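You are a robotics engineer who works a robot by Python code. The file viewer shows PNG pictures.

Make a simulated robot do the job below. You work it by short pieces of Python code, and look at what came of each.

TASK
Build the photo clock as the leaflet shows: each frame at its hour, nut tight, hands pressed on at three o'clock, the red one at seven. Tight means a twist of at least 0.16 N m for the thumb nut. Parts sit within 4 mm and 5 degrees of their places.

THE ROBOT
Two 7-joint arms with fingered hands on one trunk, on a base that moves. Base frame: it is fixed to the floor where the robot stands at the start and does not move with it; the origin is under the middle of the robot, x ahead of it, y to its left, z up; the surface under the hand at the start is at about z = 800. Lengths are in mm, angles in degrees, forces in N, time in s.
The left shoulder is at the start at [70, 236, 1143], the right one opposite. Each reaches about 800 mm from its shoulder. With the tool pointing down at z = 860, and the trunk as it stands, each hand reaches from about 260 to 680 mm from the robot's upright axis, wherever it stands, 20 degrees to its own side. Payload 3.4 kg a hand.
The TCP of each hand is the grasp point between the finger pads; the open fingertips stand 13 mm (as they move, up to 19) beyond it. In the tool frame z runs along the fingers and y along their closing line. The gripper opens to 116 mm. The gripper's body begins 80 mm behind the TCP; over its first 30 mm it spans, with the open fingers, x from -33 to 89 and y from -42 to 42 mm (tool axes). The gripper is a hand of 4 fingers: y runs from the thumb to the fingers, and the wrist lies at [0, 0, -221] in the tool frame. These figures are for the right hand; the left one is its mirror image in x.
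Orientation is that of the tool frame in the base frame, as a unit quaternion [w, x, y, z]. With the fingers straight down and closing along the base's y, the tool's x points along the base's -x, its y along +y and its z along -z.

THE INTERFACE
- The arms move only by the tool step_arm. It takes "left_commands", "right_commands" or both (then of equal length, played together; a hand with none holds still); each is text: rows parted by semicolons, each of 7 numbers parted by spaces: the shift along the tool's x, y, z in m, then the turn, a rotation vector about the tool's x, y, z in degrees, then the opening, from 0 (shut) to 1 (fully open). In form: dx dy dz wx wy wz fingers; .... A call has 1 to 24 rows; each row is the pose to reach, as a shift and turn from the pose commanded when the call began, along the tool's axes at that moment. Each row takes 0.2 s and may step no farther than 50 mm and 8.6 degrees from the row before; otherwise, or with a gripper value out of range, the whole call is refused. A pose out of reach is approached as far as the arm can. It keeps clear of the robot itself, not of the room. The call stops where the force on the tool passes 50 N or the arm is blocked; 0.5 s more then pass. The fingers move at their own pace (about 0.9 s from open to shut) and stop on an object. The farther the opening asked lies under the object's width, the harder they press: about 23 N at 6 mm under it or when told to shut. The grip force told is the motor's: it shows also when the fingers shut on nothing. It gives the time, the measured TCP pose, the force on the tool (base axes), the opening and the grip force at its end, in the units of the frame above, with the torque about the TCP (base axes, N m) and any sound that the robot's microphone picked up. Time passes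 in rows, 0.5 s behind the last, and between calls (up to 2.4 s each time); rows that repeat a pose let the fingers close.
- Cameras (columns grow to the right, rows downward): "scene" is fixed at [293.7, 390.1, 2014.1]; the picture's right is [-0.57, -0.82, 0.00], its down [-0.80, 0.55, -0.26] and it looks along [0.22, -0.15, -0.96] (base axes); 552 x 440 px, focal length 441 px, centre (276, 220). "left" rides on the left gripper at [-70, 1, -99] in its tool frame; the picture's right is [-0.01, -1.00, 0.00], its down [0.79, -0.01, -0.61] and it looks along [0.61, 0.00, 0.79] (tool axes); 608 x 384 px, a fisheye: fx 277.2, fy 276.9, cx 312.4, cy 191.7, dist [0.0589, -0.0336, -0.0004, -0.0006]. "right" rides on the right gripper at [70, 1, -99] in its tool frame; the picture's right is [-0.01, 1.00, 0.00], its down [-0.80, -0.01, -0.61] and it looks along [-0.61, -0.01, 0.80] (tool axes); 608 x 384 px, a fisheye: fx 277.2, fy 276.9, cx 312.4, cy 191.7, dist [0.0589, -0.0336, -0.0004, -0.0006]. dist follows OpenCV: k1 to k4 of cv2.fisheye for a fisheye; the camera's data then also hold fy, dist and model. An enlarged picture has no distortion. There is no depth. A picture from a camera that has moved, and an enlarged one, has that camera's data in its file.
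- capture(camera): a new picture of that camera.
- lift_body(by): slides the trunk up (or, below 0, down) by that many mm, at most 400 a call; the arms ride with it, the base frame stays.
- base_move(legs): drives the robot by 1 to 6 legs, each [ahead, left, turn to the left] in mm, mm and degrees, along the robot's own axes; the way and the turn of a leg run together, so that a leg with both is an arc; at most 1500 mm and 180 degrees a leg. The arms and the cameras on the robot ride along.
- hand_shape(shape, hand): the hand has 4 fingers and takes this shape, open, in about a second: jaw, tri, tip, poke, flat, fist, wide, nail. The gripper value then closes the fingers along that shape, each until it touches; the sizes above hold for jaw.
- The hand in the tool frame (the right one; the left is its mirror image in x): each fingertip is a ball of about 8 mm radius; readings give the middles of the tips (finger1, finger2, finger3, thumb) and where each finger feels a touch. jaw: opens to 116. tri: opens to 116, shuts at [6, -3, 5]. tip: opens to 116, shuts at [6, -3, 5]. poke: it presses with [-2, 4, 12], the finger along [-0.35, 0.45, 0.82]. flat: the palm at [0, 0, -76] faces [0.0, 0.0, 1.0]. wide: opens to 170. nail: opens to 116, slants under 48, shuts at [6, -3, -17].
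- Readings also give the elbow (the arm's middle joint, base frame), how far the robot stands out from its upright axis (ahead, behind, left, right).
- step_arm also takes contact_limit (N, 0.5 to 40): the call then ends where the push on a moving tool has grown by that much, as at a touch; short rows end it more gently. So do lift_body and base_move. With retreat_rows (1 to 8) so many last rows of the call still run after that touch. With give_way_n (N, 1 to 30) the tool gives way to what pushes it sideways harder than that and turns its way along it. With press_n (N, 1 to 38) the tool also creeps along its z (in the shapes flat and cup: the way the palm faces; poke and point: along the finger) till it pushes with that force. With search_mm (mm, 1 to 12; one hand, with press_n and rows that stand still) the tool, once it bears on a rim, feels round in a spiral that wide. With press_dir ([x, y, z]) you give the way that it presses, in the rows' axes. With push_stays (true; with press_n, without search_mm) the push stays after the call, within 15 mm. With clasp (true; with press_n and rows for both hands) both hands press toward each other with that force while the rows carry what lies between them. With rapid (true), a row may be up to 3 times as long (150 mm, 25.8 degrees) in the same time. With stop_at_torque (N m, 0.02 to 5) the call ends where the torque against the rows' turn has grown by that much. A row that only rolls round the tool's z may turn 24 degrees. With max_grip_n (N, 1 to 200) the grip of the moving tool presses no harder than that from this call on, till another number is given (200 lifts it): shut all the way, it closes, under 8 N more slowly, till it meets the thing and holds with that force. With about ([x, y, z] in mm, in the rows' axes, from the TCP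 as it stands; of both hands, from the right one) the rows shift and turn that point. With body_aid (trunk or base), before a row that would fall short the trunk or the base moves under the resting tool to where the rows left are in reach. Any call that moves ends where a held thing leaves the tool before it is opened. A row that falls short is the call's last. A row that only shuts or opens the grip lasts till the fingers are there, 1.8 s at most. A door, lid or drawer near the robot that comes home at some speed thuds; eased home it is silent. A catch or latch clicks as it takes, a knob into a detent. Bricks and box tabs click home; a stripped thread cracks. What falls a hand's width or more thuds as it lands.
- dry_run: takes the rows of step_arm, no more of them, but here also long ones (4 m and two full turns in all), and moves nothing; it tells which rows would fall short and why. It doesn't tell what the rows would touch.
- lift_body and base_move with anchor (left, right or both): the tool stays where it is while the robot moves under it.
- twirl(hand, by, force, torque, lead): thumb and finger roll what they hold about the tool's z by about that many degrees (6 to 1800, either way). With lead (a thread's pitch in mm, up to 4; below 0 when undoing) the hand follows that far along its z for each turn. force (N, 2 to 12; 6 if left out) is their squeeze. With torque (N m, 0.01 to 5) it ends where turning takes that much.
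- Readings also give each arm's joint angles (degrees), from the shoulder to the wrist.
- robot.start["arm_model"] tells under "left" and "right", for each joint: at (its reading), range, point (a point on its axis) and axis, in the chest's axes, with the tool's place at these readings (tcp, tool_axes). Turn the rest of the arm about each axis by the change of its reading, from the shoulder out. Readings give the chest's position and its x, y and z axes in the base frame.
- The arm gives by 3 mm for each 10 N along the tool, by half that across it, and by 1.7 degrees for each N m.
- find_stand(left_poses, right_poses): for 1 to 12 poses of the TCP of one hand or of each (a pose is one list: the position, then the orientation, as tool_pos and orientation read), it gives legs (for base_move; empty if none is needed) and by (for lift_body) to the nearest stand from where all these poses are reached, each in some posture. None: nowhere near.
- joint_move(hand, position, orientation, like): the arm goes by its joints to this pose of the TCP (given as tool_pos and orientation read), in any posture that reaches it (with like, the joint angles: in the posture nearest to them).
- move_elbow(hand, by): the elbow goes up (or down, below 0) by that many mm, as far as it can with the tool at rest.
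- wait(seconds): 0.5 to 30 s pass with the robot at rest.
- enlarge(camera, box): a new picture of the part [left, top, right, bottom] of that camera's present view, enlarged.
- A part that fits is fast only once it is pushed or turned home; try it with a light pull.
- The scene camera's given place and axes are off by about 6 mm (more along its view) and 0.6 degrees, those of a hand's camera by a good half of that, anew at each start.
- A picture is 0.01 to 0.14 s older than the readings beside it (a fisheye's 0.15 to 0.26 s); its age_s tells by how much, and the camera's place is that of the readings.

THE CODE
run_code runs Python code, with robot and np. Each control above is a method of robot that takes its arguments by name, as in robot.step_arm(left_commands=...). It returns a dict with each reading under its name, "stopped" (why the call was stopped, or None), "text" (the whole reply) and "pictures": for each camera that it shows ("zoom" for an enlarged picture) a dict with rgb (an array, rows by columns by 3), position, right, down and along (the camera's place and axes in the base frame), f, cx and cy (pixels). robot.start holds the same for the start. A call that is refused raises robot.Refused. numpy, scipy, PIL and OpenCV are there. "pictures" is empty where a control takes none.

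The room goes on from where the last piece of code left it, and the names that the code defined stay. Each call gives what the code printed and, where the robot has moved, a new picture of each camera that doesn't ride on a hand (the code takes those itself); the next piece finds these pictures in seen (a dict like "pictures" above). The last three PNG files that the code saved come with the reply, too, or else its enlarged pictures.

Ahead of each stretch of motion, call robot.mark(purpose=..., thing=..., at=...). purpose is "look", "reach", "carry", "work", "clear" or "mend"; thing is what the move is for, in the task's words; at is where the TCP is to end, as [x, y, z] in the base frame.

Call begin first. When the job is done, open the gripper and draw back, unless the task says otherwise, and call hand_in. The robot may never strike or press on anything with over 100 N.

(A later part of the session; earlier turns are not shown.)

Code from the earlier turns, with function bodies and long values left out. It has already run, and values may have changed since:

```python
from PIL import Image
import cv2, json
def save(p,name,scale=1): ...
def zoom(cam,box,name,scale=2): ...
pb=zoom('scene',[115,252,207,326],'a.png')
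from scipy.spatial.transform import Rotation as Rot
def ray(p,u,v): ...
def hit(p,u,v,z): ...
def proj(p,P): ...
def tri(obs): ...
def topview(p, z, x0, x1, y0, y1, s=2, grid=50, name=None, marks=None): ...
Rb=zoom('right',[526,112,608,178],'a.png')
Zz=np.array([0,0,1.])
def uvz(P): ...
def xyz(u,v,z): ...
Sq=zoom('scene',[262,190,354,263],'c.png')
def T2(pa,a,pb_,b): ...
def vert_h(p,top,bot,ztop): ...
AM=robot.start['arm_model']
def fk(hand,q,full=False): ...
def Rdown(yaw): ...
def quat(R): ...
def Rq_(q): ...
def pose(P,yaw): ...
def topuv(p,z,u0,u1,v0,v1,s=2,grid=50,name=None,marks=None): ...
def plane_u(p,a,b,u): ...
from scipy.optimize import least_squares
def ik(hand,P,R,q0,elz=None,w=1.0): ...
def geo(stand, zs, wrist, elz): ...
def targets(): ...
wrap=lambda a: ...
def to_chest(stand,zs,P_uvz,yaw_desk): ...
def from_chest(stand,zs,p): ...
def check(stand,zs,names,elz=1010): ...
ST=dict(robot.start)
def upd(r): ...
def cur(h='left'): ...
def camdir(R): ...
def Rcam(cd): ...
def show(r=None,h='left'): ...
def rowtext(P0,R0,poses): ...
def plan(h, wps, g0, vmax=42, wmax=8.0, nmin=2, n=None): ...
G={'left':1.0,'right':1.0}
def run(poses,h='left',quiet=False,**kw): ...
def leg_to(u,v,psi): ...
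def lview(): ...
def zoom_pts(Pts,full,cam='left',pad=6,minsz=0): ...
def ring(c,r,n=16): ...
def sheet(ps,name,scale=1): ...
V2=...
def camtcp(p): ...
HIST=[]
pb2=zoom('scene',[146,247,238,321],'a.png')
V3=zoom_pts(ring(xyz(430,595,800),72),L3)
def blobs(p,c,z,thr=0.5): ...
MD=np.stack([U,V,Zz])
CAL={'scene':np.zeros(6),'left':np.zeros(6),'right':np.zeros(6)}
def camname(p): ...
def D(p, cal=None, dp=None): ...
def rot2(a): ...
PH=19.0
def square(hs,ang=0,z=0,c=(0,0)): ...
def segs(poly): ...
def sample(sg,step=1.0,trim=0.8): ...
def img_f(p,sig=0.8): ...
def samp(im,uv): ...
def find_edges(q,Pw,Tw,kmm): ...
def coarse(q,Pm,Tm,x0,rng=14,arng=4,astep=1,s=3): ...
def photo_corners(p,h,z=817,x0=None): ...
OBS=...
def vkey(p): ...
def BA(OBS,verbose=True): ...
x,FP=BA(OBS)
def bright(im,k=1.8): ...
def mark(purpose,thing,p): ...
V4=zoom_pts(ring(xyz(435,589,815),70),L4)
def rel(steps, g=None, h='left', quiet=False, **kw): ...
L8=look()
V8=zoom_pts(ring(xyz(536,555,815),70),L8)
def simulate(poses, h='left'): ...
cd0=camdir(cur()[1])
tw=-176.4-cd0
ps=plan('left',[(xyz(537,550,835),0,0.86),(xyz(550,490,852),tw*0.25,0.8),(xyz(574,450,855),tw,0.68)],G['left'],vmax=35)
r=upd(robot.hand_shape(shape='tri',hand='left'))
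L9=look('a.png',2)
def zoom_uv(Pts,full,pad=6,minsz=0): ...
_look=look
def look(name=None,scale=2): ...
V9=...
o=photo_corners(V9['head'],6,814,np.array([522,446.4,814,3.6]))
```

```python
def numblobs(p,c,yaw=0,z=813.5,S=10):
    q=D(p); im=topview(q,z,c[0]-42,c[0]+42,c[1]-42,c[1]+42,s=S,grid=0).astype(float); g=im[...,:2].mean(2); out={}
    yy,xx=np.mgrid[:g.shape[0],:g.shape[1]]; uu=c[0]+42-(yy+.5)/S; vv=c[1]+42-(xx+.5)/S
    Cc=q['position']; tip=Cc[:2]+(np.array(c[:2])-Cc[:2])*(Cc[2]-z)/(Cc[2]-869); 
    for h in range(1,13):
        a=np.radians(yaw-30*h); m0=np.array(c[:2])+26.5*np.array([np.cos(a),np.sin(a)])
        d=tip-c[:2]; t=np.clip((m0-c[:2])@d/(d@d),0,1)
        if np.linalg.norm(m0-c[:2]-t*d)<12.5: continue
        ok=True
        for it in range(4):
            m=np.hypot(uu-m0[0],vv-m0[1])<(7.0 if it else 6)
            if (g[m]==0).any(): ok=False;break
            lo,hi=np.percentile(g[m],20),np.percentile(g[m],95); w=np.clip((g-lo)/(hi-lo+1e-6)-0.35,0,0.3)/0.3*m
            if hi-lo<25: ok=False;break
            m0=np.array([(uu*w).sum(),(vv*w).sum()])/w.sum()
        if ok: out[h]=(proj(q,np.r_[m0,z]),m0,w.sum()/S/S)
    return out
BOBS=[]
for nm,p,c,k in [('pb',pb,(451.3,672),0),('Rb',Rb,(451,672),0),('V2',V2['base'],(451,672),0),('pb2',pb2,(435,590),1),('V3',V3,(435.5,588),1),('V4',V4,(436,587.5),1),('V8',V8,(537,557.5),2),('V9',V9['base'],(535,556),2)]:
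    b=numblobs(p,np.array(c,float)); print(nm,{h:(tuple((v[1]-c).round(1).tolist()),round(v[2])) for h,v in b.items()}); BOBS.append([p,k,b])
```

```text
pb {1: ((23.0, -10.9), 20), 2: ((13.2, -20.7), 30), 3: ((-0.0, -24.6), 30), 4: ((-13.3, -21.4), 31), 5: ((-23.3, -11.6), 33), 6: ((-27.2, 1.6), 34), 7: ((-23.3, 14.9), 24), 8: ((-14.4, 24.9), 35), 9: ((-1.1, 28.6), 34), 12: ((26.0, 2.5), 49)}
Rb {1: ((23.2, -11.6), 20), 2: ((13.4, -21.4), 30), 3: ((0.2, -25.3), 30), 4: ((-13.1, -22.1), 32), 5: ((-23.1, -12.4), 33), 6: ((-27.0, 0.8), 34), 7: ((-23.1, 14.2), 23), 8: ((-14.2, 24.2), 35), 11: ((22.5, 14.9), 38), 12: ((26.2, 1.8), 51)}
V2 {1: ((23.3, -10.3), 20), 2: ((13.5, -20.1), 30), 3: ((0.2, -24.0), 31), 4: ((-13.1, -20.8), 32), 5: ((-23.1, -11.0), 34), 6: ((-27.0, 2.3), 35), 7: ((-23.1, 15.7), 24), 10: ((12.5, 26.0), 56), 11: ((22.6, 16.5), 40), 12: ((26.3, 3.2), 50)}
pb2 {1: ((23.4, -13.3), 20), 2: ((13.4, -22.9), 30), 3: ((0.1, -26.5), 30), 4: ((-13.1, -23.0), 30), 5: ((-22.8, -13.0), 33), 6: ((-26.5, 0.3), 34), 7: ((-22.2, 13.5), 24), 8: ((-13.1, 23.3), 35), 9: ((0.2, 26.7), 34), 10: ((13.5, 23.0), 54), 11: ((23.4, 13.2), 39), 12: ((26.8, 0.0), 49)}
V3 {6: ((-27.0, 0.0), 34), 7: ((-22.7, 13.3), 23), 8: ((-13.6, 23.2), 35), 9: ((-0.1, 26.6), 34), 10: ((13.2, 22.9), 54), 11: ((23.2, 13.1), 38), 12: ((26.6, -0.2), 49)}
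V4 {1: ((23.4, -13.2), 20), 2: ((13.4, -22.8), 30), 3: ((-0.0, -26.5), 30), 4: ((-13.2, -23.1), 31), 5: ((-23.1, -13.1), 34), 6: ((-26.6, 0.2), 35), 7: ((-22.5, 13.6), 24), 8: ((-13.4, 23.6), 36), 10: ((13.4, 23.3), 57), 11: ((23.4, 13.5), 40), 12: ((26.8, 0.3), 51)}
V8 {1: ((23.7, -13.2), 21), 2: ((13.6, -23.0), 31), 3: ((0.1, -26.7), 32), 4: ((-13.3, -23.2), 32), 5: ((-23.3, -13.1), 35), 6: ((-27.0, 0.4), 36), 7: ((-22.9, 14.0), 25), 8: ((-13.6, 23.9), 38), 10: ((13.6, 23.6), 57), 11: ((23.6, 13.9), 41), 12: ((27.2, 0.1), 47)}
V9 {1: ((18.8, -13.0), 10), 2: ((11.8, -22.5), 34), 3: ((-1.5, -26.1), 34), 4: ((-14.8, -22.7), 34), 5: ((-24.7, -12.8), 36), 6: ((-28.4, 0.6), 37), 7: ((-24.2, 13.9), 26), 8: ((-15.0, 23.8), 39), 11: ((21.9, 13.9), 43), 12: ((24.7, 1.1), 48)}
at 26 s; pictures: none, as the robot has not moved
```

```python
for o in BOBS:
    if o[0] is V9['base']:
        for h in (1,2,12): o[2].pop(h)
OBS.append((V9['head'],6,photo_corners(V9['head'],6,814,np.array([520,445,814,3.6]))[0]))
NUM=np.array([[26.55*np.cos(np.radians(-30*h)),26.55*np.sin(np.radians(-30*h))] for h in range(1,13)])
def BA(verbose=True,sv=(0.5,0.08)):
    global NUMF,ZB,ZT,PH,BPOS,FP,VDP
    hs=sorted({o[1] for o in OBS},key=str); views=sorted({vkey(o[0]) for o in OBS+BOBS if camname(o[0])!='scene'}); ks=sorted({o[1] for o in BOBS})
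    x0=[np.r_[CAL['scene'],CAL['left'],CAL['right']],[814,19.1,813],NUM.ravel()]
    for h in hs:
        o=[o for o in OBS if o[1]==h][-1]; C3=np.array([hit(D(o[0]),a,b,814) for a,b in o[2]]); d=C3[0]+C3[1]-C3[2]-C3[3]
        x0.append([*C3.mean(0)[:2],np.degrees(np.arctan2(d[1],d[0]))])
    for k in ks:
        o=[o for o in BOBS if o[1]==k][0]; x0.append([*np.mean([v[1]-NUM[h-1] for h,v in o[2].items()],0),0])
    x0=np.r_[np.concatenate(x0),np.zeros(6*len(views))]; nb=45+3*len(hs); n0=nb+3*len(ks)
    def f(x):
        cal=dict(scene=x[:6],left=x[6:12],right=x[12:18]); res=[]; N=x[21:45].reshape(12,2)
        def cam(p):
            k=vkey(p); return D(p,cal[k[0]],x[n0+6*views.index(k):][:6] if k in views else None)
        for p,h,c in OBS:
            y=x[45+3*hs.index(h):][:3]; res.append((proj(cam(p),square(x[19],y[2],x[18],y[:2]))-c).ravel()/0.35)
        for p,k,b in BOBS:
            y=x[nb+3*ks.index(k):][:3]; Pn=np.c_[N,np.zeros(12)]@rot2(y[2]).T+[y[0],y[1],x[20]]
            res.append((proj(cam(p),Pn[[h-1 for h in b]])-np.array([v[0] for v in b.values()])).ravel()/0.35)
        res+= [x[:6]/[5,5,9,.5,.5,.5],x[6:18]/([2.5]*3+[.25]*3+[2.5]*3+[.25]*3),x[n0:]/np.tile([sv[0]]*3+[sv[1]]*3,len(views)),(N-NUM).ravel()/0.4,[(x[18]-814.2)/0.8]]
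        return np.concatenate(res)
    s=least_squares(f,x0,loss='soft_l1'); x=s.x; cov=np.linalg.pinv(s.jac.T@s.jac); sd=np.sqrt(np.diag(cov))
    CAL.update(scene=x[:6],left=x[6:12],right=x[12:18]); NUMF=x[21:45].reshape(12,2); ZT,PH,ZB=x[18:21]
    FP={h:x[45+3*i:48+3*i] for i,h in enumerate(hs)}; BPOS={k:x[nb+3*i:nb+3*i+3] for i,k in enumerate(ks)}; VDP={k:x[n0+6*i:n0+6*i+6] for i,k in enumerate(views)}
    if verbose:
        for i,k in enumerate(('scene','left','right')): print(k,x[6*i:6*i+6].round(2),'+-',sd[6*i:6*i+6].round(2))
        n=8*len(OBS)+sum(2*len(o[2]) for o in BOBS)
        print('z top, half, z base',x[18:21].round(2),sd[18:21].round(2),'rms',np.sqrt(np.mean(s.fun[:n]**2))*0.35,'ring r',np.linalg.norm(NUMF,axis=1).mean().round(2))
        print({h:v.round(1).tolist() for h,v in FP.items()}); print({h:v.round(2).tolist() for h,v in BPOS.items()})
        print('view offsets rms',np.sqrt(np.mean(np.array(list(VDP.values()))**2,0)).round(2))
BA()
def tip_overlay(p,name):
    q=D(p); im=np.ascontiguousarray(np.asarray(Image.fromarray(p['rgb']).resize((p['rgb'].shape[1]*2,p['rgb'].shape[0]*2),Image.LANCZOS)))
    Pc,Rc=camtcp(p)
    for t in ST['left_fingertips']:
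        W=MD@(Pc+Rc@np.array(t)); d=W-q['position']; d/=np.linalg.norm(d); e1=np.cross(d,Zz); e1/=np.linalg.norm(e1); e2=np.cross(d,e1)
        c=np.array([W+8*(np.cos(a)*e1+np.sin(a)*e2) for a in np.linspace(0,2*np.pi,30)]); cv2.polylines(im,[(proj(q,c)*2).astype(np.int32)],True,(255,0,0),1)
    Image.fromarray(im).save(name)
tip_overlay(L9,'a.png')
```

```text
scene [ 5.89 -2.13 -1.02 -0.07  0.02  0.03] +- [2.59 2.36 2.27 0.11 0.12 0.12]
left [ 1.83  0.51  3.37 -0.26  0.19  0.29] +- [0.45 0.64 0.73 0.08 0.11 0.12]
right [ 2.17  0.05 -0.24  0.31  0.15  0.13] +- [1.06 1.09 1.18 0.1  0.11 0.12]
z top, half, z base [814.3   19.05 814.01] [0.76 0.04 0.79] rms 0.16933701265911238 ring r 26.51
{1: [693.1, 275.0, 8.2], 11: [681.5, 134.1, -22.3], 12: [663.2, -69.0, -0.4], 2: [434.6, 236.1, -95.4], 3: [694.9, 24.5, 88.8], 4: [412.2, -54.2, -63.4], 5: [434.8, 109.1, -3.9], 6: [520.9, 446.2, 3.6], 7: [410.8, 340.6, 29.8]}
{0: [449.8, 673.08, 1.06], 1: [434.28, 589.43, -0.17], 2: [534.94, 557.09, -0.09]}
view offsets rms [0.4  0.46 0.3  0.02 0.02 0.01]
Traceback (most recent call last):
  File "code34", line 45, in <module>
    tip_overlay(L9,'a.png')
    ~~~~~~~~~~~^^^^^^^^^^^^
  File "code34", line 43, in tip_overlay
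    c=np.array([W+8*(np.cos(a)*e1+np.sin(a)*e2) for a in np.linspace(0,2*np.pi,30)]); cv2.polylines(im,[(proj(q,c)*2).astype(np.int32)],True,(255,0,0),1)
                                                                                      ~~~~~~~~~~~~~^^^^^^^^^^^^^^^^^^^^^^^^^^^^^^^^^^^^^^^^^^^^^^^^^^^^^^
cv2.error: OpenCV(4.12.0) :-1: error: (-5:Bad argument) in function 'polylines'
> Overload resolution failed:
>  - img marked as output argument, but provided NumPy array marked as readonly
>  - Expected Ptr<cv::UMat> for argument 'img'
at 26 s; pictures: none, as the robot has not moved
```

```python
def draw(p,lines,scale=2,gain=1.0,q=None,col=(0,255,0)):
    q=q or D(p); im=np.array(Image.fromarray(np.clip(p['rgb']*float(gain),0,255).astype(np.uint8)).resize((int(p['rgb'].shape[1]*scale),int(p['rgb'].shape[0]*scale)),Image.LANCZOS))
    for l in lines:
        l=np.array(l); 
        if len(l)==2: l=np.linspace(l[0],l[1],8)
        cv2.polylines(im,[np.clip((proj(q,l)*scale-0.5)*16,-1e6,1e6).astype(np.int32)],False,col,1,cv2.LINE_AA,4)
    return im
def tip_lines(p):
    q=D(p); Pc,Rc=camtcp(p); out=[]
    for t in ST['left_fingertips']:
        W=MD@(Pc+Rc@np.array(t)); d=W-q['position']; d/=np.linalg.norm(d); e1=np.cross(d,Zz); e1/=np.linalg.norm(e1); e2=np.cross(d,e1)
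        out.append([W+8*(np.cos(a)*e1+np.sin(a)*e2) for a in np.linspace(0,2*np.pi,30)])
    return out
Image.fromarray(draw(L9,tip_lines(L9))).save('a.png')
def Dv(p): return D(p,None,VDP.get(vkey(p)))
q=Dv(V9['foot']); f=lambda a,b:((a-734.4)/1.2,b/1.2)
for z in(811,812,813,814):
    P_=[ (hit(q,*f(a,b),z)-np.r_[FP[6][:2],0])@rot2(FP[6][2]) for a,b in[(1013,562),(1168,562),(1010,481),(1170,481),(1041,481),(1140,481)]]
    q2=Dv(V2['brown']); P2=[(hit(q2,*f(a,b),z)-np.r_[FP[7][:2],0])@rot2(FP[7][2]-30) for a,b in[(860,155),(823,212),(895,184),(860,241)]]
    print(z,np.round(P_,2)[:,:2].tolist(),np.round(P2,2)[:,:2].tolist())
print('foot thick',vert_h(q,np.array(f(1012,481))*2,np.array(f(1014,414))*2,813))
q3=Dv(Sq); print([( (hit(q3,a/2,b/2,813)-np.r_[FP[2][:2],0])@rot2(FP[2][2]+120)).round(2)[:2].tolist() for a,b in[(229,203),(255,229),(222,263),(195,237)]])
```

```text
811 [[117.05, -6.61], [117.05, 6.33], [108.1, -6.56], [108.1, 6.41], [108.1, -4.05], [108.1, 3.98]] [[114.96, -6.42], [115.17, 6.01], [106.38, -6.33], [106.05, 6.03]]
812 [[116.11, -6.53], [116.11, 6.31], [107.23, -6.49], [107.23, 6.39], [107.23, -4.0], [107.23, 3.97]] [[115.06, -6.52], [115.26, 5.86], [106.5, -6.44], [106.17, 5.88]]
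813 [[115.18, -6.46], [115.18, 6.29], [106.36, -6.42], [106.35, 6.37], [106.36, -3.94], [106.36, 3.97]] [[115.15, -6.63], [115.36, 5.71], [106.63, -6.54], [106.3, 5.73]]
814 [[114.24, -6.39], [114.24, 6.27], [105.49, -6.35], [105.48, 6.35], [105.49, -3.89], [105.48, 3.97]] [[115.25, -6.74], [115.45, 5.56], [106.75, -6.65], [106.43, 5.58]]
foot thick 8.413900493738197
[[114.67, -6.07], [105.79, -5.47], [105.9, 6.02], [114.94, 5.6]]
at 26 s; pictures: a.png
```

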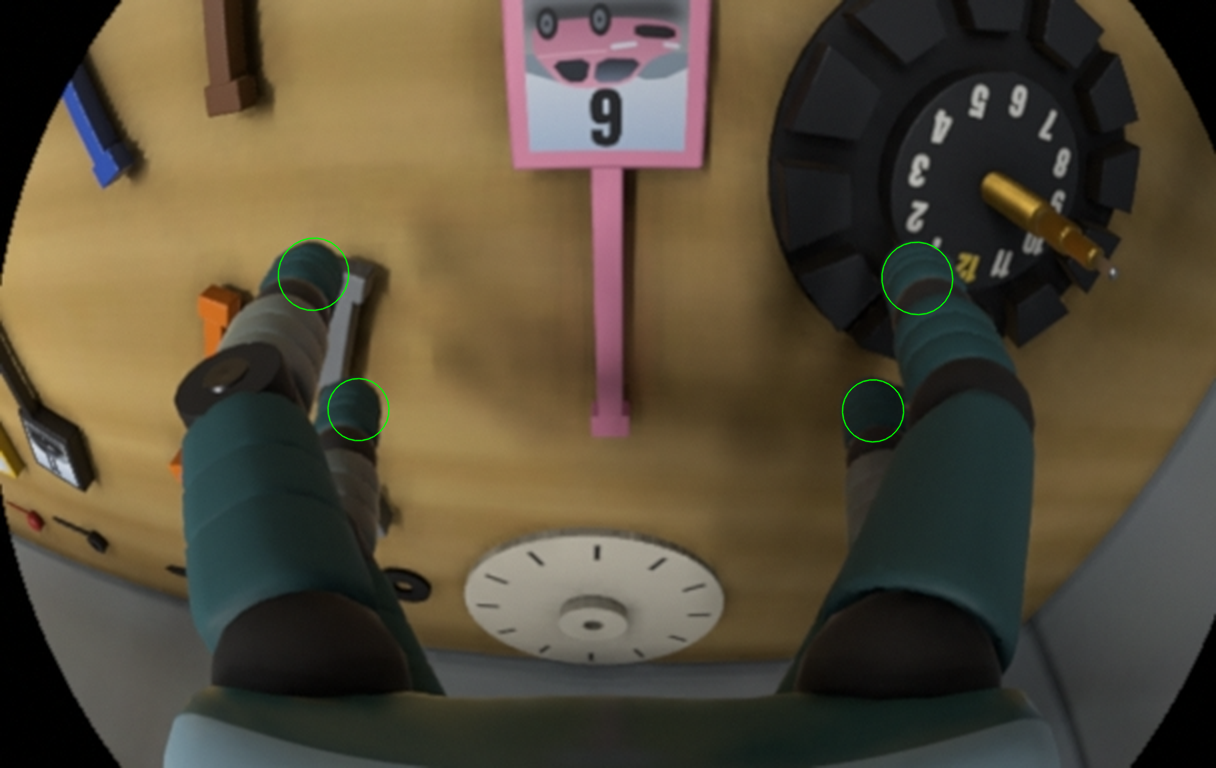

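```python
def pose_now():
    # best estimate of the tool's pose: camera-implied if there is a picture at this rest, else the readings
    if HIST and HIST[-1][0]==ST['t']: return 0.75*HIST[-1][3]+0.25*HIST[-1][1],HIST[-1][4]
    return cur()
def goto(wps,vmax=42,wmax=8.0,n=None,check=True,dry=False,**kw):
    # wps: (u,v,z,cd,g); cd is continuous (not wrapped) relative to CD
    global CD
    P0,R0=pose_now(); Pr,Rr=cur(); c0=camdir(R0); c0=CD+wrap(c0-CD)
    ps=plan('left',[(xyz(*w[:3])-P0+Pr,w[3]-c0,w[4]) for w in wps],G['left'],vmax=vmax,wmax=wmax,n=n)
    if check:
        c,qs=simulate(ps)
        if c<8 or np.abs(qs[:,6]).max()>170: print('NOT RUN'); return None
    if dry: return ps
    r=run(ps,**kw); CD=wps[-1][3]+wrap(camdir(cur()[1])-wps[-1][3]); return r
CD=-176.6
r=goto([(580,447,828,-176.4,0.25)],vmax=14,n=4); print(ST['left_fingertips'])
L10=look(); Image.fromarray(draw(L10,tip_lines(L10))).save('a.png')
```

```text
forecast: rows 4 shelf clearance 42 at [ 575.  451. 1073.] max v 617 q7 -60..-59 end q [ 51.  97. -71. 104.  90. -70. -59.] elbow [ 315.  554. 1155.] err 0.0
t=26.9 stop=None uvz=[579.81 447.58 827.5 ] cd=-176.65 tilt=0.16 w=39.6 gf=0.0 F=[0.4, -0.3, 0.0] T=[0.02, -0.04, 0.03]
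   q [50.2, 97.1, -70.4, 103.8, 89.8, -69.4, -58.9] elbow [ 312.  553. 1155.] chest z 1144.0
   | left joints allow a turn about the tool's z of: [110.0, -230.0]
[[-19.1, 28.8, 5.2], [19.1, 27.7, 5.5], [19.1, -28.8, 4.7], [-18.8, -27.3, 4.9]]
cam-implied tcp [580.3  446.38 826.32] cd -176.66 tilt [ 0.06 -0.25] | read [579.81 447.58 827.5 ] -176.65 [-0.12 -0.11]
at 27 s; pictures: scene, a.png
```

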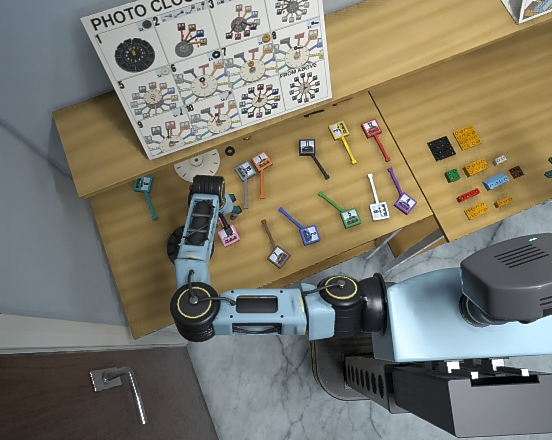

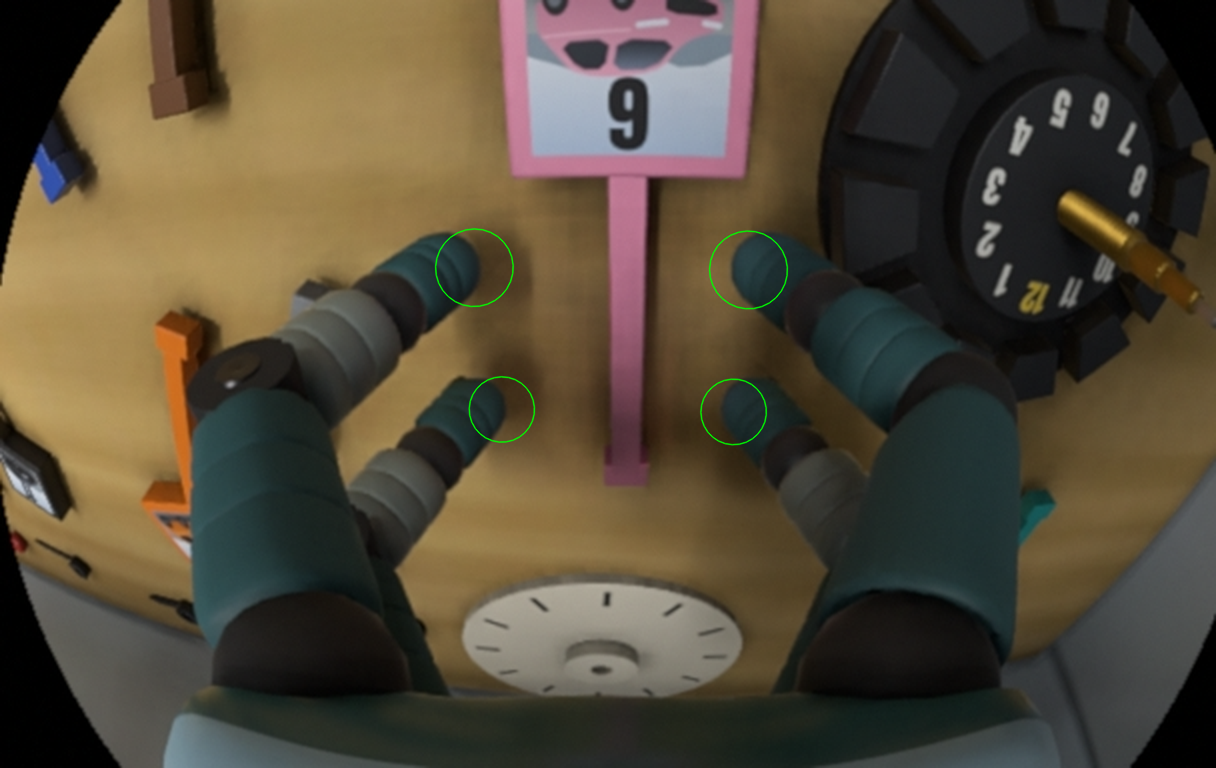

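```python
r=robot.capture(camera='left'); print(r['text']); L10=r['pictures']['left']; L10['cam']='left'; L10['tcp'],L10['Rt']=cur(); save(L10,'a.png',2)
print(uvz(camtcp(L10)[0]))
print(robot.dry_run(left_commands='0 0 0 0 0 0 0.05')['text'])
```

```text
taken
[580.30080298 446.38185532 826.31825471]
every row is in reach
left fingertips at the last pose, as now bent (base frame): [[635.0, 299.0, 823.0], [672.0, 294.0, 823.0], [680.0, 345.0, 823.0], [642.0, 349.0, 823.0]]
at 27 s; pictures: scene, a.png
```

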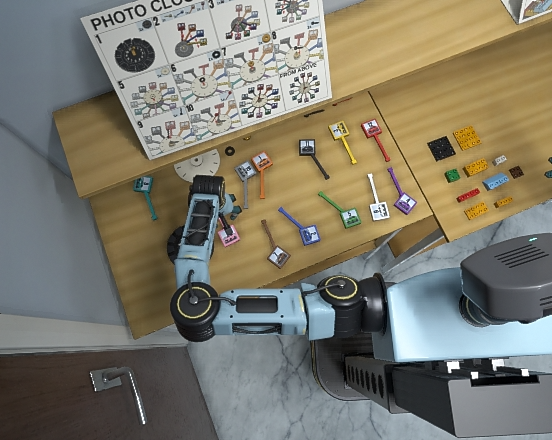

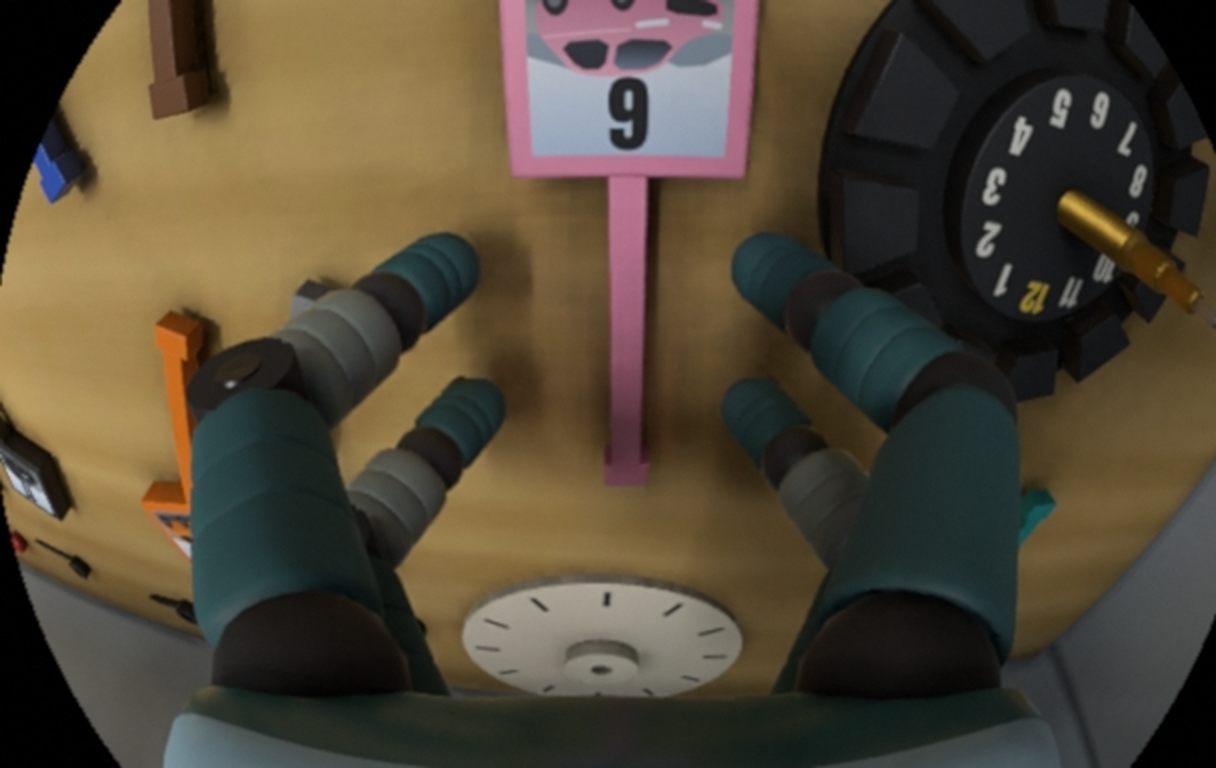

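```python
r=goto([(576.8,449.7,818,-176.4,0.2),(576.8,449.7,814.6,-176.4,0.18)],vmax=8,n=3,check=False); print(ST['left_fingertips'])
r=rel([(0,0,0,0,0.0),(0,0,0,0,0.0)],max_grip_n=14); print(ST['left_fingertips'])
L11=look(); Image.fromarray(draw(L11,tip_lines(L11))).save('a.png')
```

```text
t=28.2 stop=None uvz=[576.84 449.12 816.  ] cd=-176.07 tilt=0.41 w=21.0 gf=0.0 F=[0.1, -0.4, -0.5] T=[0.03, 0.02, 0.0]
   q [49.1, 97.0, -71.5, 103.7, 88.8, -67.4, -58.1] elbow [ 313.  554. 1156.] chest z 1144.0
   | left joints allow a turn about the tool's z of: [110.0, -230.0]
[[-18.8, 16.7, 4.1], [18.7, 16.8, 4.1], [18.9, -15.9, 4.0], [-18.3, -18.1, 4.1]]
t=29.8 stop=None uvz=[576.84 449.12 816.  ] cd=-176.07 tilt=0.41 w=4.7 gf=13.4 F=[0.5, -0.3, 0.9] T=[0.0, -0.03, -0.02]
   q [49.1, 97.0, -71.4, 103.7, 88.8, -67.4, -58.1] elbow [ 313.  554. 1156.] chest z 1144.0
   | left_mean force: [0.0, 0.05, -0.16]
   | left_touch: [[-19.0, 4.9, 4.0], [18.8, 3.9, 4.1], [18.6, -3.8, 3.0], [-17.4, -3.3, 3.9]]
   | left joints allow a turn about the tool's z of: [110.0, -230.0]
[[-18.9, 10.5, 4.3], [19.6, 8.8, 3.6], [19.6, -10.5, 4.2], [-19.1, -7.5, 4.7]]
cam-implied tcp [576.32 449.8  815.68] cd -176.23 tilt [0.25 0.17] | read [576.84 449.12 816.  ] -176.07 [0.25 0.33]
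at 30 s; pictures: scene, a.png
```

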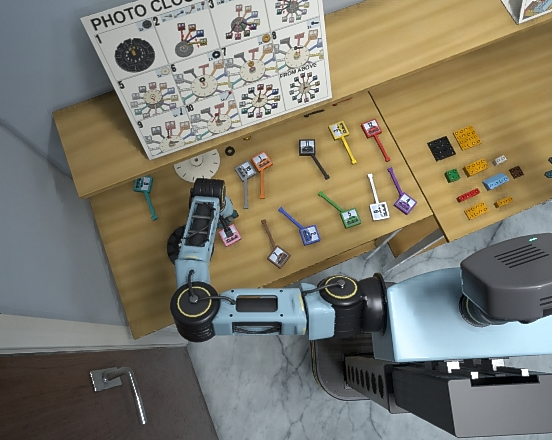

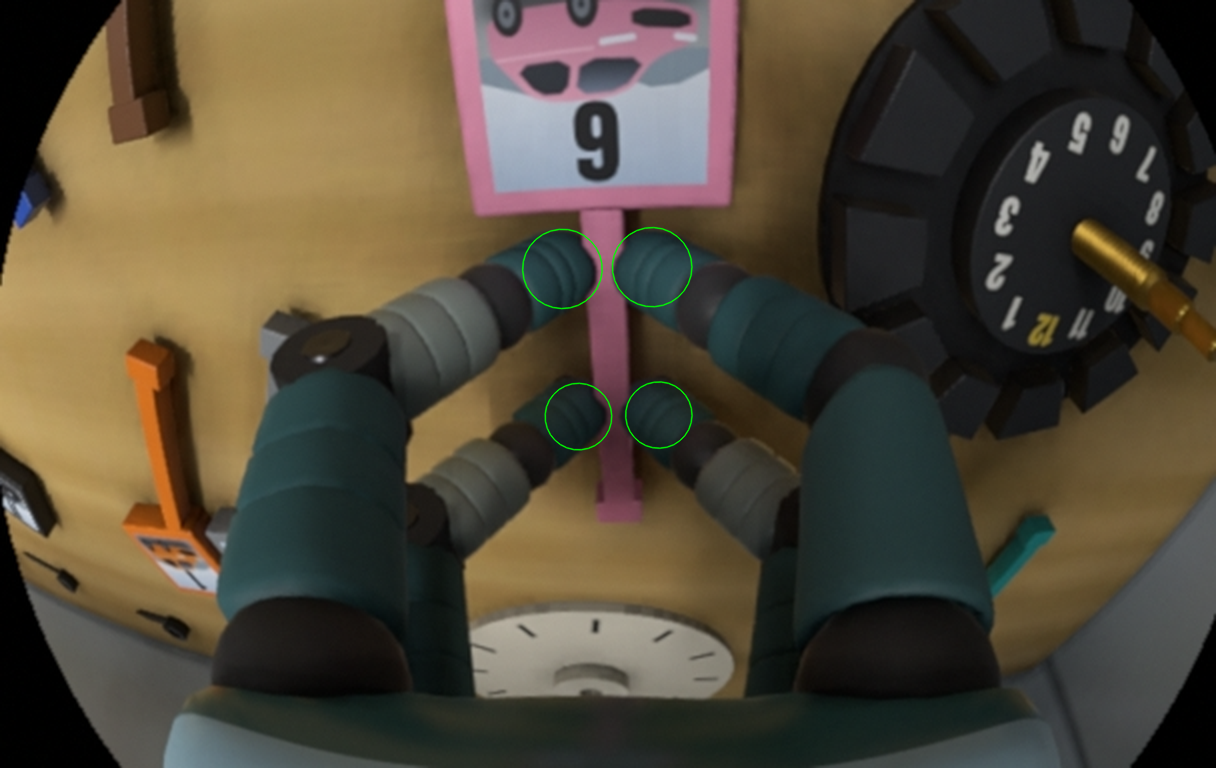

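```python
mark('carry','frame 6',(455,645,816))
r=goto([(570,450,832,-176.4,0),(470,490,842,-178,0),(452,590,838,-180,0),(455,645,820,-180,0)],vmax=38); print(ST['left_fingertips'])
L12=look(); Image.fromarray(draw(L12,tip_lines(L12))).save('a.png')
```

```text
forecast: rows 9 shelf clearance 59 at [ 569.  448. 1054.] max v 680 q7 -102..-58 end q [  55.  121.  -94.   95.  108.  -55. -102.] elbow [ 214.  562. 1208.] err 0.0
t=32.2 stop=None uvz=[455.56 644.97 820.3 ] cd=-179.75 tilt=0.41 w=4.7 gf=14.1 F=[-0.2, 0.0, -0.1] T=[-0.01, 0.0, -0.01]
   q [56.6, 121.1, -95.5, 94.7, 107.2, -55.1, -102.3] elbow [ 213.  564. 1212.] chest z 1145.7
   | left_touch: [[-18.3, 4.7, 3.8], [17.9, 3.8, 4.6], [19.4, -3.9, 3.9], [-17.7, -3.0, 4.1]]
   | left joints allow a turn about the tool's z of: [70.0, -300.0]
[[-18.9, 10.5, 4.3], [19.6, 8.8, 3.6], [19.6, -10.5, 4.2], [-19.1, -7.5, 4.7]]
cam-implied tcp [453.88 644.94 820.3 ] cd -179.76 tilt [ 0.18 -0.41] | read [455.56 644.97 820.3 ] -179.75 [ 0.19 -0.36]
at 32 s; pictures: scene, a.png
```

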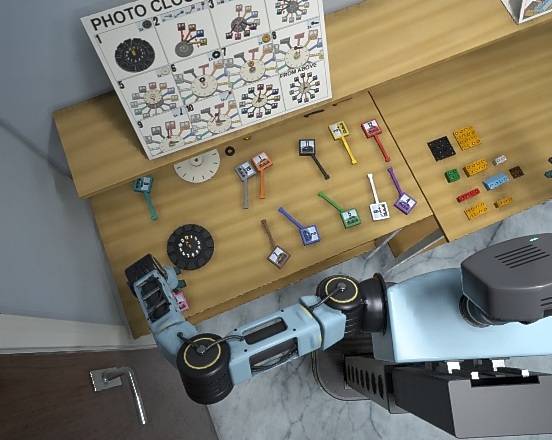

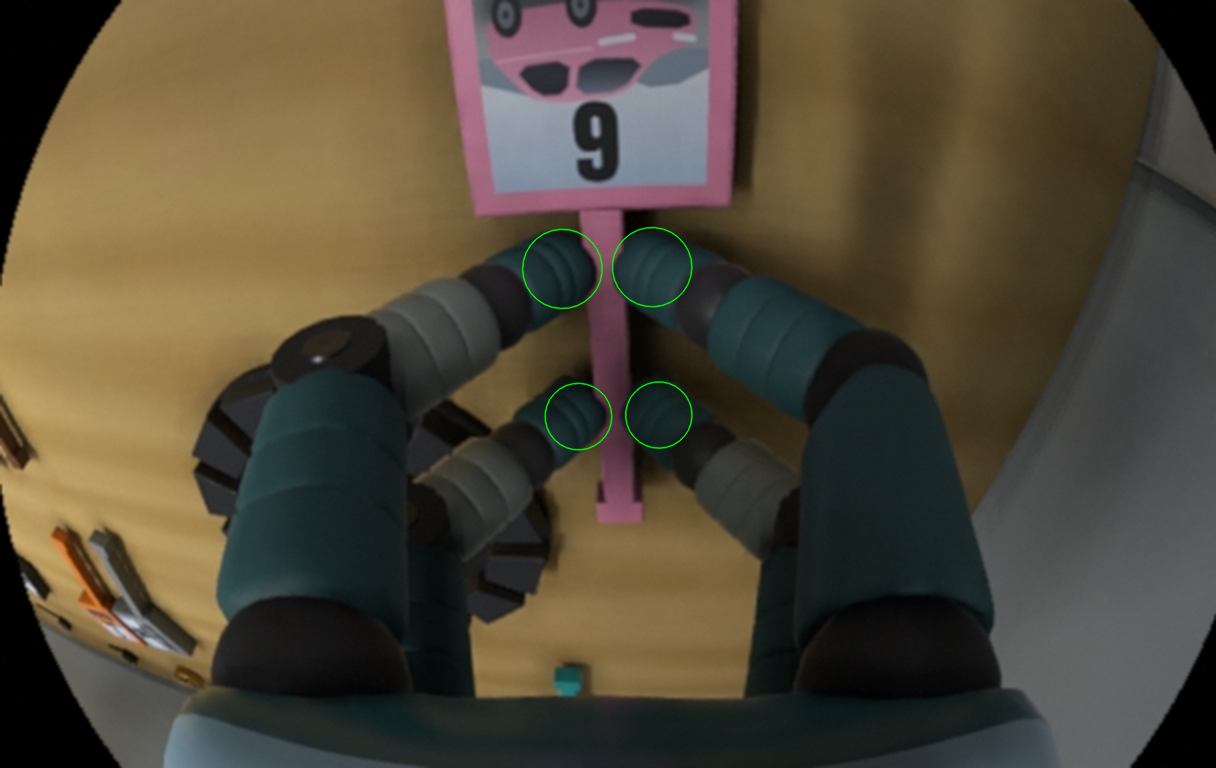

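```python
r=rel([(0,0,-3,0,0),(0,0,-4.7,0,0),(0,0,-4.7,0,0.2)])
mark('clear','frame 6',(455,640,850))
r=rel([(0,0,8,0,0.24),(0,-2,24,0,0.3),(0,-5,32,0,0.5)],quiet=True)
r=upd(robot.hand_shape(shape='jaw',hand='left')); G['left']=1
mark('reach','frame 12',(607,-68.6,813.5))
r=goto([(450,470,856,-180,0.7),(520,150,856,-180,0.3),(600,-66,840,-180.4,0.26)],vmax=46)
L13=look('a.png')
```

```text
t=33.7 stop=None uvz=[453.56 644.77 815.3 ] cd=-179.64 tilt=0.16 w=24.0 gf=0.2 F=[-0.5, -1.0, -1.2] T=[0.01, 0.0, -0.01]
   q [56.6, 120.5, -96.1, 94.4, 107.0, -54.4, -102.1] elbow [ 216.  566. 1208.] chest z 1145.7
   | left joints allow a turn about the tool's z of: [70.0, -300.0]
forecast: rows 18 shelf clearance 33 at [ 600.  -66. 1061.] max v 655 q7 -97..-10 end q [ 71.   6. -72.  58.  66. -93. -22.] elbow [ 465.  207. 1060.] err 0.0
t=40.0 stop=None uvz=[596.87 -67.66 841.2 ] cd=179.44 tilt=0.23 w=31.2 gf=0.2 F=[0.1, -0.8, -1.3] T=[-0.01, 0.0, 0.02]
   q [70.3, 6.6, -71.8, 59.8, 65.4, -93.0, -20.9] elbow [ 464.  209. 1060.] chest z 1144.7
   | left joints allow a turn about the tool's z of: [150.0, -200.0]
cam-implied tcp [595.52 -66.61 840.39] cd 179.47 tilt [-0.28 -0.11] | read [596.87 -67.66 841.2 ] 179.44 [-0.23  0.02]
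at 40 s; pictures: scene, a.png
```

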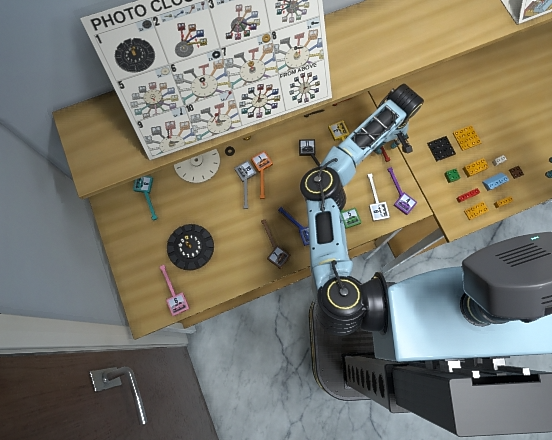

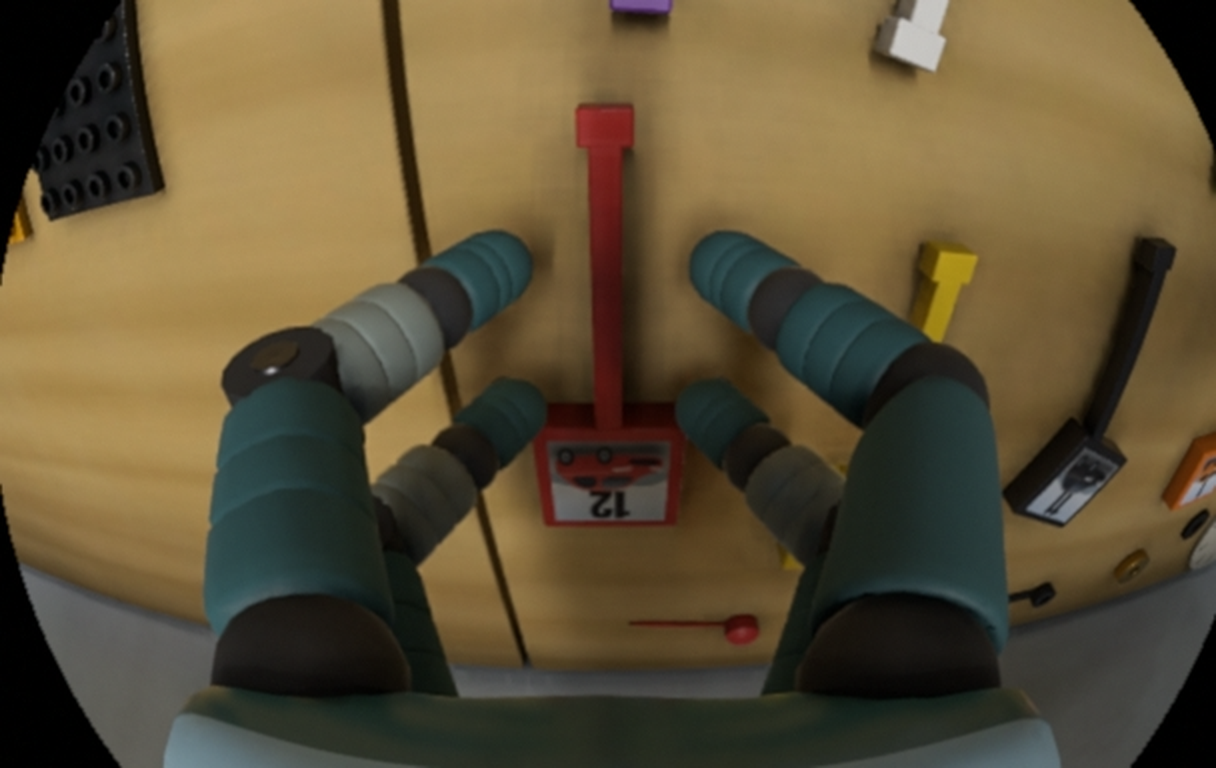

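```python
def A3(*a): return np.array(a,float)
def frame_segs(h,parts=('photo','stem','foot')):
    # model: x along the stem from the clock's centre, z from the desk
    S=[]
    if 'photo' in parts: S+=segs(square(19.05,30*h,14.3,(150,0)))
    if 'stem' in parts: S+=[(A3(45,s*4,12.7),A3(118,s*4,12.7)) for s in(1,-1)]
    if 'stem_in' in parts: S+=[(A3(45,s*4,12.7),A3(62,s*4,12.7)) for s in(1,-1)]
    if 'foot' in parts: S+=[(A3(34.8,s*6.3,12.7),A3(43.7,s*6.3,12.7)) for s in(1,-1)]+[(A3(34.8,-6.3,12.9),A3(34.8,6.3,12.9))]
    return S
def Tm(x,piv=(0,0,0)):
    # x: u,v,z,yaw,pitch,roll ; the point piv of the model sits at (u,v,z+piv z)
    R=rot2(x[3])@Rot.from_euler('yx',[x[4],x[5]],degrees=True).as_matrix(); piv=np.array(piv,float)
    return R,np.array([x[0],x[1],x[2]+piv[2]])-R@piv
def fit_model(qs,S,x0,free=(0,1,3),piv=(0,0,0),ks=(2.5,1.2,0.6,0.4),step=0.8,prior=None,mask=None,wmin=2.5,verbose=False):
    Pm,Tn,I=sample(S,step); x=np.array(x0,float); free=list(free); xi=x.copy()
    for kmm in ks:
        R,t=Tm(x,piv); E=[]
        for q in qs:
            e,n,w,sc=find_edges(q,Pm@R.T+t,Tn@R.T,kmm); ok=w>wmin
            if mask is not None: ok&=mask(q,Pm@R.T+t,Pm)
            E.append((q,ok,e[ok],n[ok],np.clip(w[ok]/10,0.25,1),np.maximum(sc[ok],1)))
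        def f(y):
            z=x.copy(); z[free]=y; R,t=Tm(z,piv)
            res=[((proj(q,Pm[ok]@R.T+t)-e)*n).sum(1)/np.maximum(0.5,0.1*sc)*w for q,ok,e,n,w,sc in E if ok.any()]
            pr=np.array([5,5,5,5,3,3.]) if prior is None else np.array(prior,float)
            return np.concatenate(res+[(y-xi[free])/pr[free]*3])
        s=least_squares(f,x[free],loss='cauchy',f_scale=max(1,kmm*3)); x[free]=s.x
    r=s.fun[:-len(free)]; info=f'n={len(r)} inl={np.mean(np.abs(r)<1.5):.2f} med={np.median(np.abs(r)):.2f}'
    return x,info
def lines_of(S,x,piv=(0,0,0)):
    R,t=Tm(x,piv); return [(R@a+t,R@b+t) for a,b in S]
def finger_mask(q,Pw,Pm):
    # false where a finger of the left hand hides the point
    Pc,Rc=camtcp(q['raw']); C=q['position']; ok=np.ones(len(Pw),bool); d=Pw-C; L=np.linalg.norm(d,axis=1); d=d/L[:,None]
    for t in q['raw']['tips']:
        t=np.array(t); sg=np.sign(t[1]) or 1; knee=np.array([t[0],sg*(36+0.45*abs(t[1])),-28]); root=np.array([t[0],sg*26,-78])
        for a,b,rad in((t,knee,8.6),(knee,root,12.5)):
            for s in np.linspace(0,1,8):
                W=MD@(Pc+Rc@(a+(b-a)*s))-C; al=d@W; ok&=~((np.linalg.norm(W-al[:,None]*d,axis=1)<rad)&(al<L+3))
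    pt=(MD@Rc).T@(d.T); ok&=np.degrees(np.arctan2(pt[0],pt[2]))<63
    return ok
_D=D
def D(p,cal=None,dp=None):
    q=_D(p,cal,dp); q['raw']=p; p.setdefault('cache',{}); q['cache']=p['cache']; return q
def zoomL(Pts,full,pad=6):
    p=zoom_uv(Pts,full,pad); p['tips']=list(ST['left_fingertips']); return p
PIV=(92,0,9)
def fr_init(h):
    a=FP[h][2]-30*h; return np.array([FP[h][0]-58*np.cos(np.radians(a)),FP[h][1]-58*np.sin(np.radians(a)),800,a,0,0])
def box_pts(x,x0,x1,w,z=12):
    R,t=Tm(x,PIV); return [R@A3(a,b,z)+t for a in(x0,x1) for b in(-w,w)]
def see_frame(h,full,x0,name='b.png',free=(0,1,3),ks=(3.0,1.5,0.7,0.4)):
    pa=zoomL(box_pts(x0,30,85,14),full); pb_=zoomL(box_pts(x0,112,180,32),full); S=frame_segs(h)
    x,info=fit_model([D(pa),D(pb_)],S,x0,free,PIV,mask=finger_mask,ks=ks); print('frame',h,x.round(2),info,'from',np.round(x0,1))
    if name: sheet([draw(p,lines_of(S,x,PIV),1.2,1.3) for p in(pa,pb_)],name)
    return x,pa,pb_
xf,pa,pb_=see_frame(12,L13,fr_init(12))
```

```text
frame 12 [ 605.72  -68.9   800.   -360.46    0.      0.  ] n=374 inl=0.84 med=0.41 from [ 605.2  -68.7  800.  -360.4    0.     0. ]
at 40 s; pictures: b.png
```

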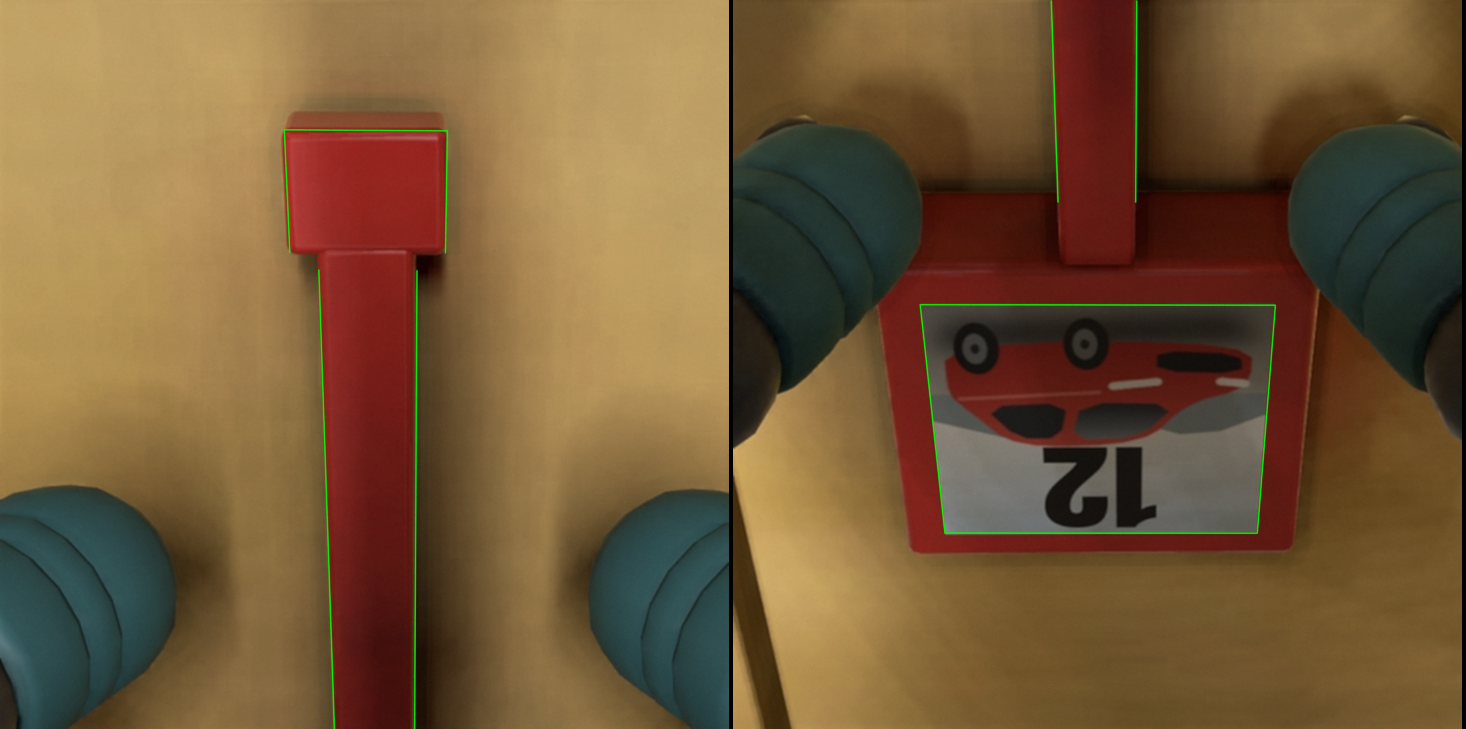

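```python
def near(a,ref): return ref+wrap(a-ref)
def grip_frame(h,xf,inner,xg,gz=813.5):
    R,t=Tm(xf,PIV); Pg=R@A3(xg,0,0)+t; cd=near(xf[3]+(180 if inner else 0),CD)
    P0,R0=pose_now(); Pr,Rr=cur(); c0=near(camdir(R0),CD)
    ps=plan('left',[(xyz(Pg[0],Pg[1],gz+9)-P0+Pr,cd-c0,0.21),(xyz(Pg[0],Pg[1],gz)-P0+Pr,cd-c0,0.2)],G['left'],vmax=11,wmax=4)
    ps.append((ps[-1][0],ps[-1][1],0.0)); r=run(ps,max_grip_n=14); print(ST['left_fingertips']); globals()['CD']=near(camdir(cur()[1]),CD); return r
r=grip_frame(12,xf,True,93)
L14=look()
def inhand(h,full,x0,name='b.png'):
    x,pa,pb_=see_frame(h,full,x0,name,free=(0,1,2,3,4),ks=(2.5,1.2,0.6,0.4))
    R,t=Tm(x,PIV); Pc,Rc=camtcp(full); Rt=MD@Rc; Pt=MD@Pc
    return (Rt.T@R,Rt.T@(t-Pt)),x
HG,xh=inhand(12,L14,xf); print('in hand',(HG[0]@A3(93,0,9)+HG[1]).round(2),Rot.from_matrix(HG[0]).as_euler('zyx',degrees=True).round(2))
save(L14,'a.png',1.5)
```

```text
t=43.6 stop=None uvz=[609.09 -69.05 813.1 ] cd=179.57 tilt=0.00 w=4.5 gf=14.1 F=[-0.2, -0.1, 0.7] T=[-0.02, 0.01, 0.0]
   q [68.9, 4.0, -72.6, 52.5, 64.0, -89.0, -24.8] elbow [ 457.  198. 1054.] chest z 1144.8
   | left_touch: [[-17.8, 5.8, 4.7], [18.1, 4.3, 3.9], [19.5, -4.7, 4.4], [-17.3, -1.4, 5.0]]
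   | left joints allow a turn about the tool's z of: [150.0, -200.0]
[[-18.8, 10.6, 4.2], [18.8, 10.2, 3.5], [18.3, -9.3, 4.0], [-18.9, -8.2, 3.5]]
cam-implied tcp [609.04 -68.78 812.72] cd 179.61 tilt [-0.17 -0.1 ] | read [609.09 -69.05 813.1 ] 179.57 [ 0. -0.]
frame 12 [ 6.0522e+02 -7.0420e+01  8.0045e+02 -3.5827e+02  2.0000e-02  0.0000e+00] n=349 inl=0.89 med=0.44 from [ 605.7  -68.9  800.  -360.5    0.     0. ]
in hand [-2.8   1.62  3.28] [ 2.1200e+00 -1.3000e-01 -1.7986e+02]
at 44 s; pictures: scene, b.png, a.png
```

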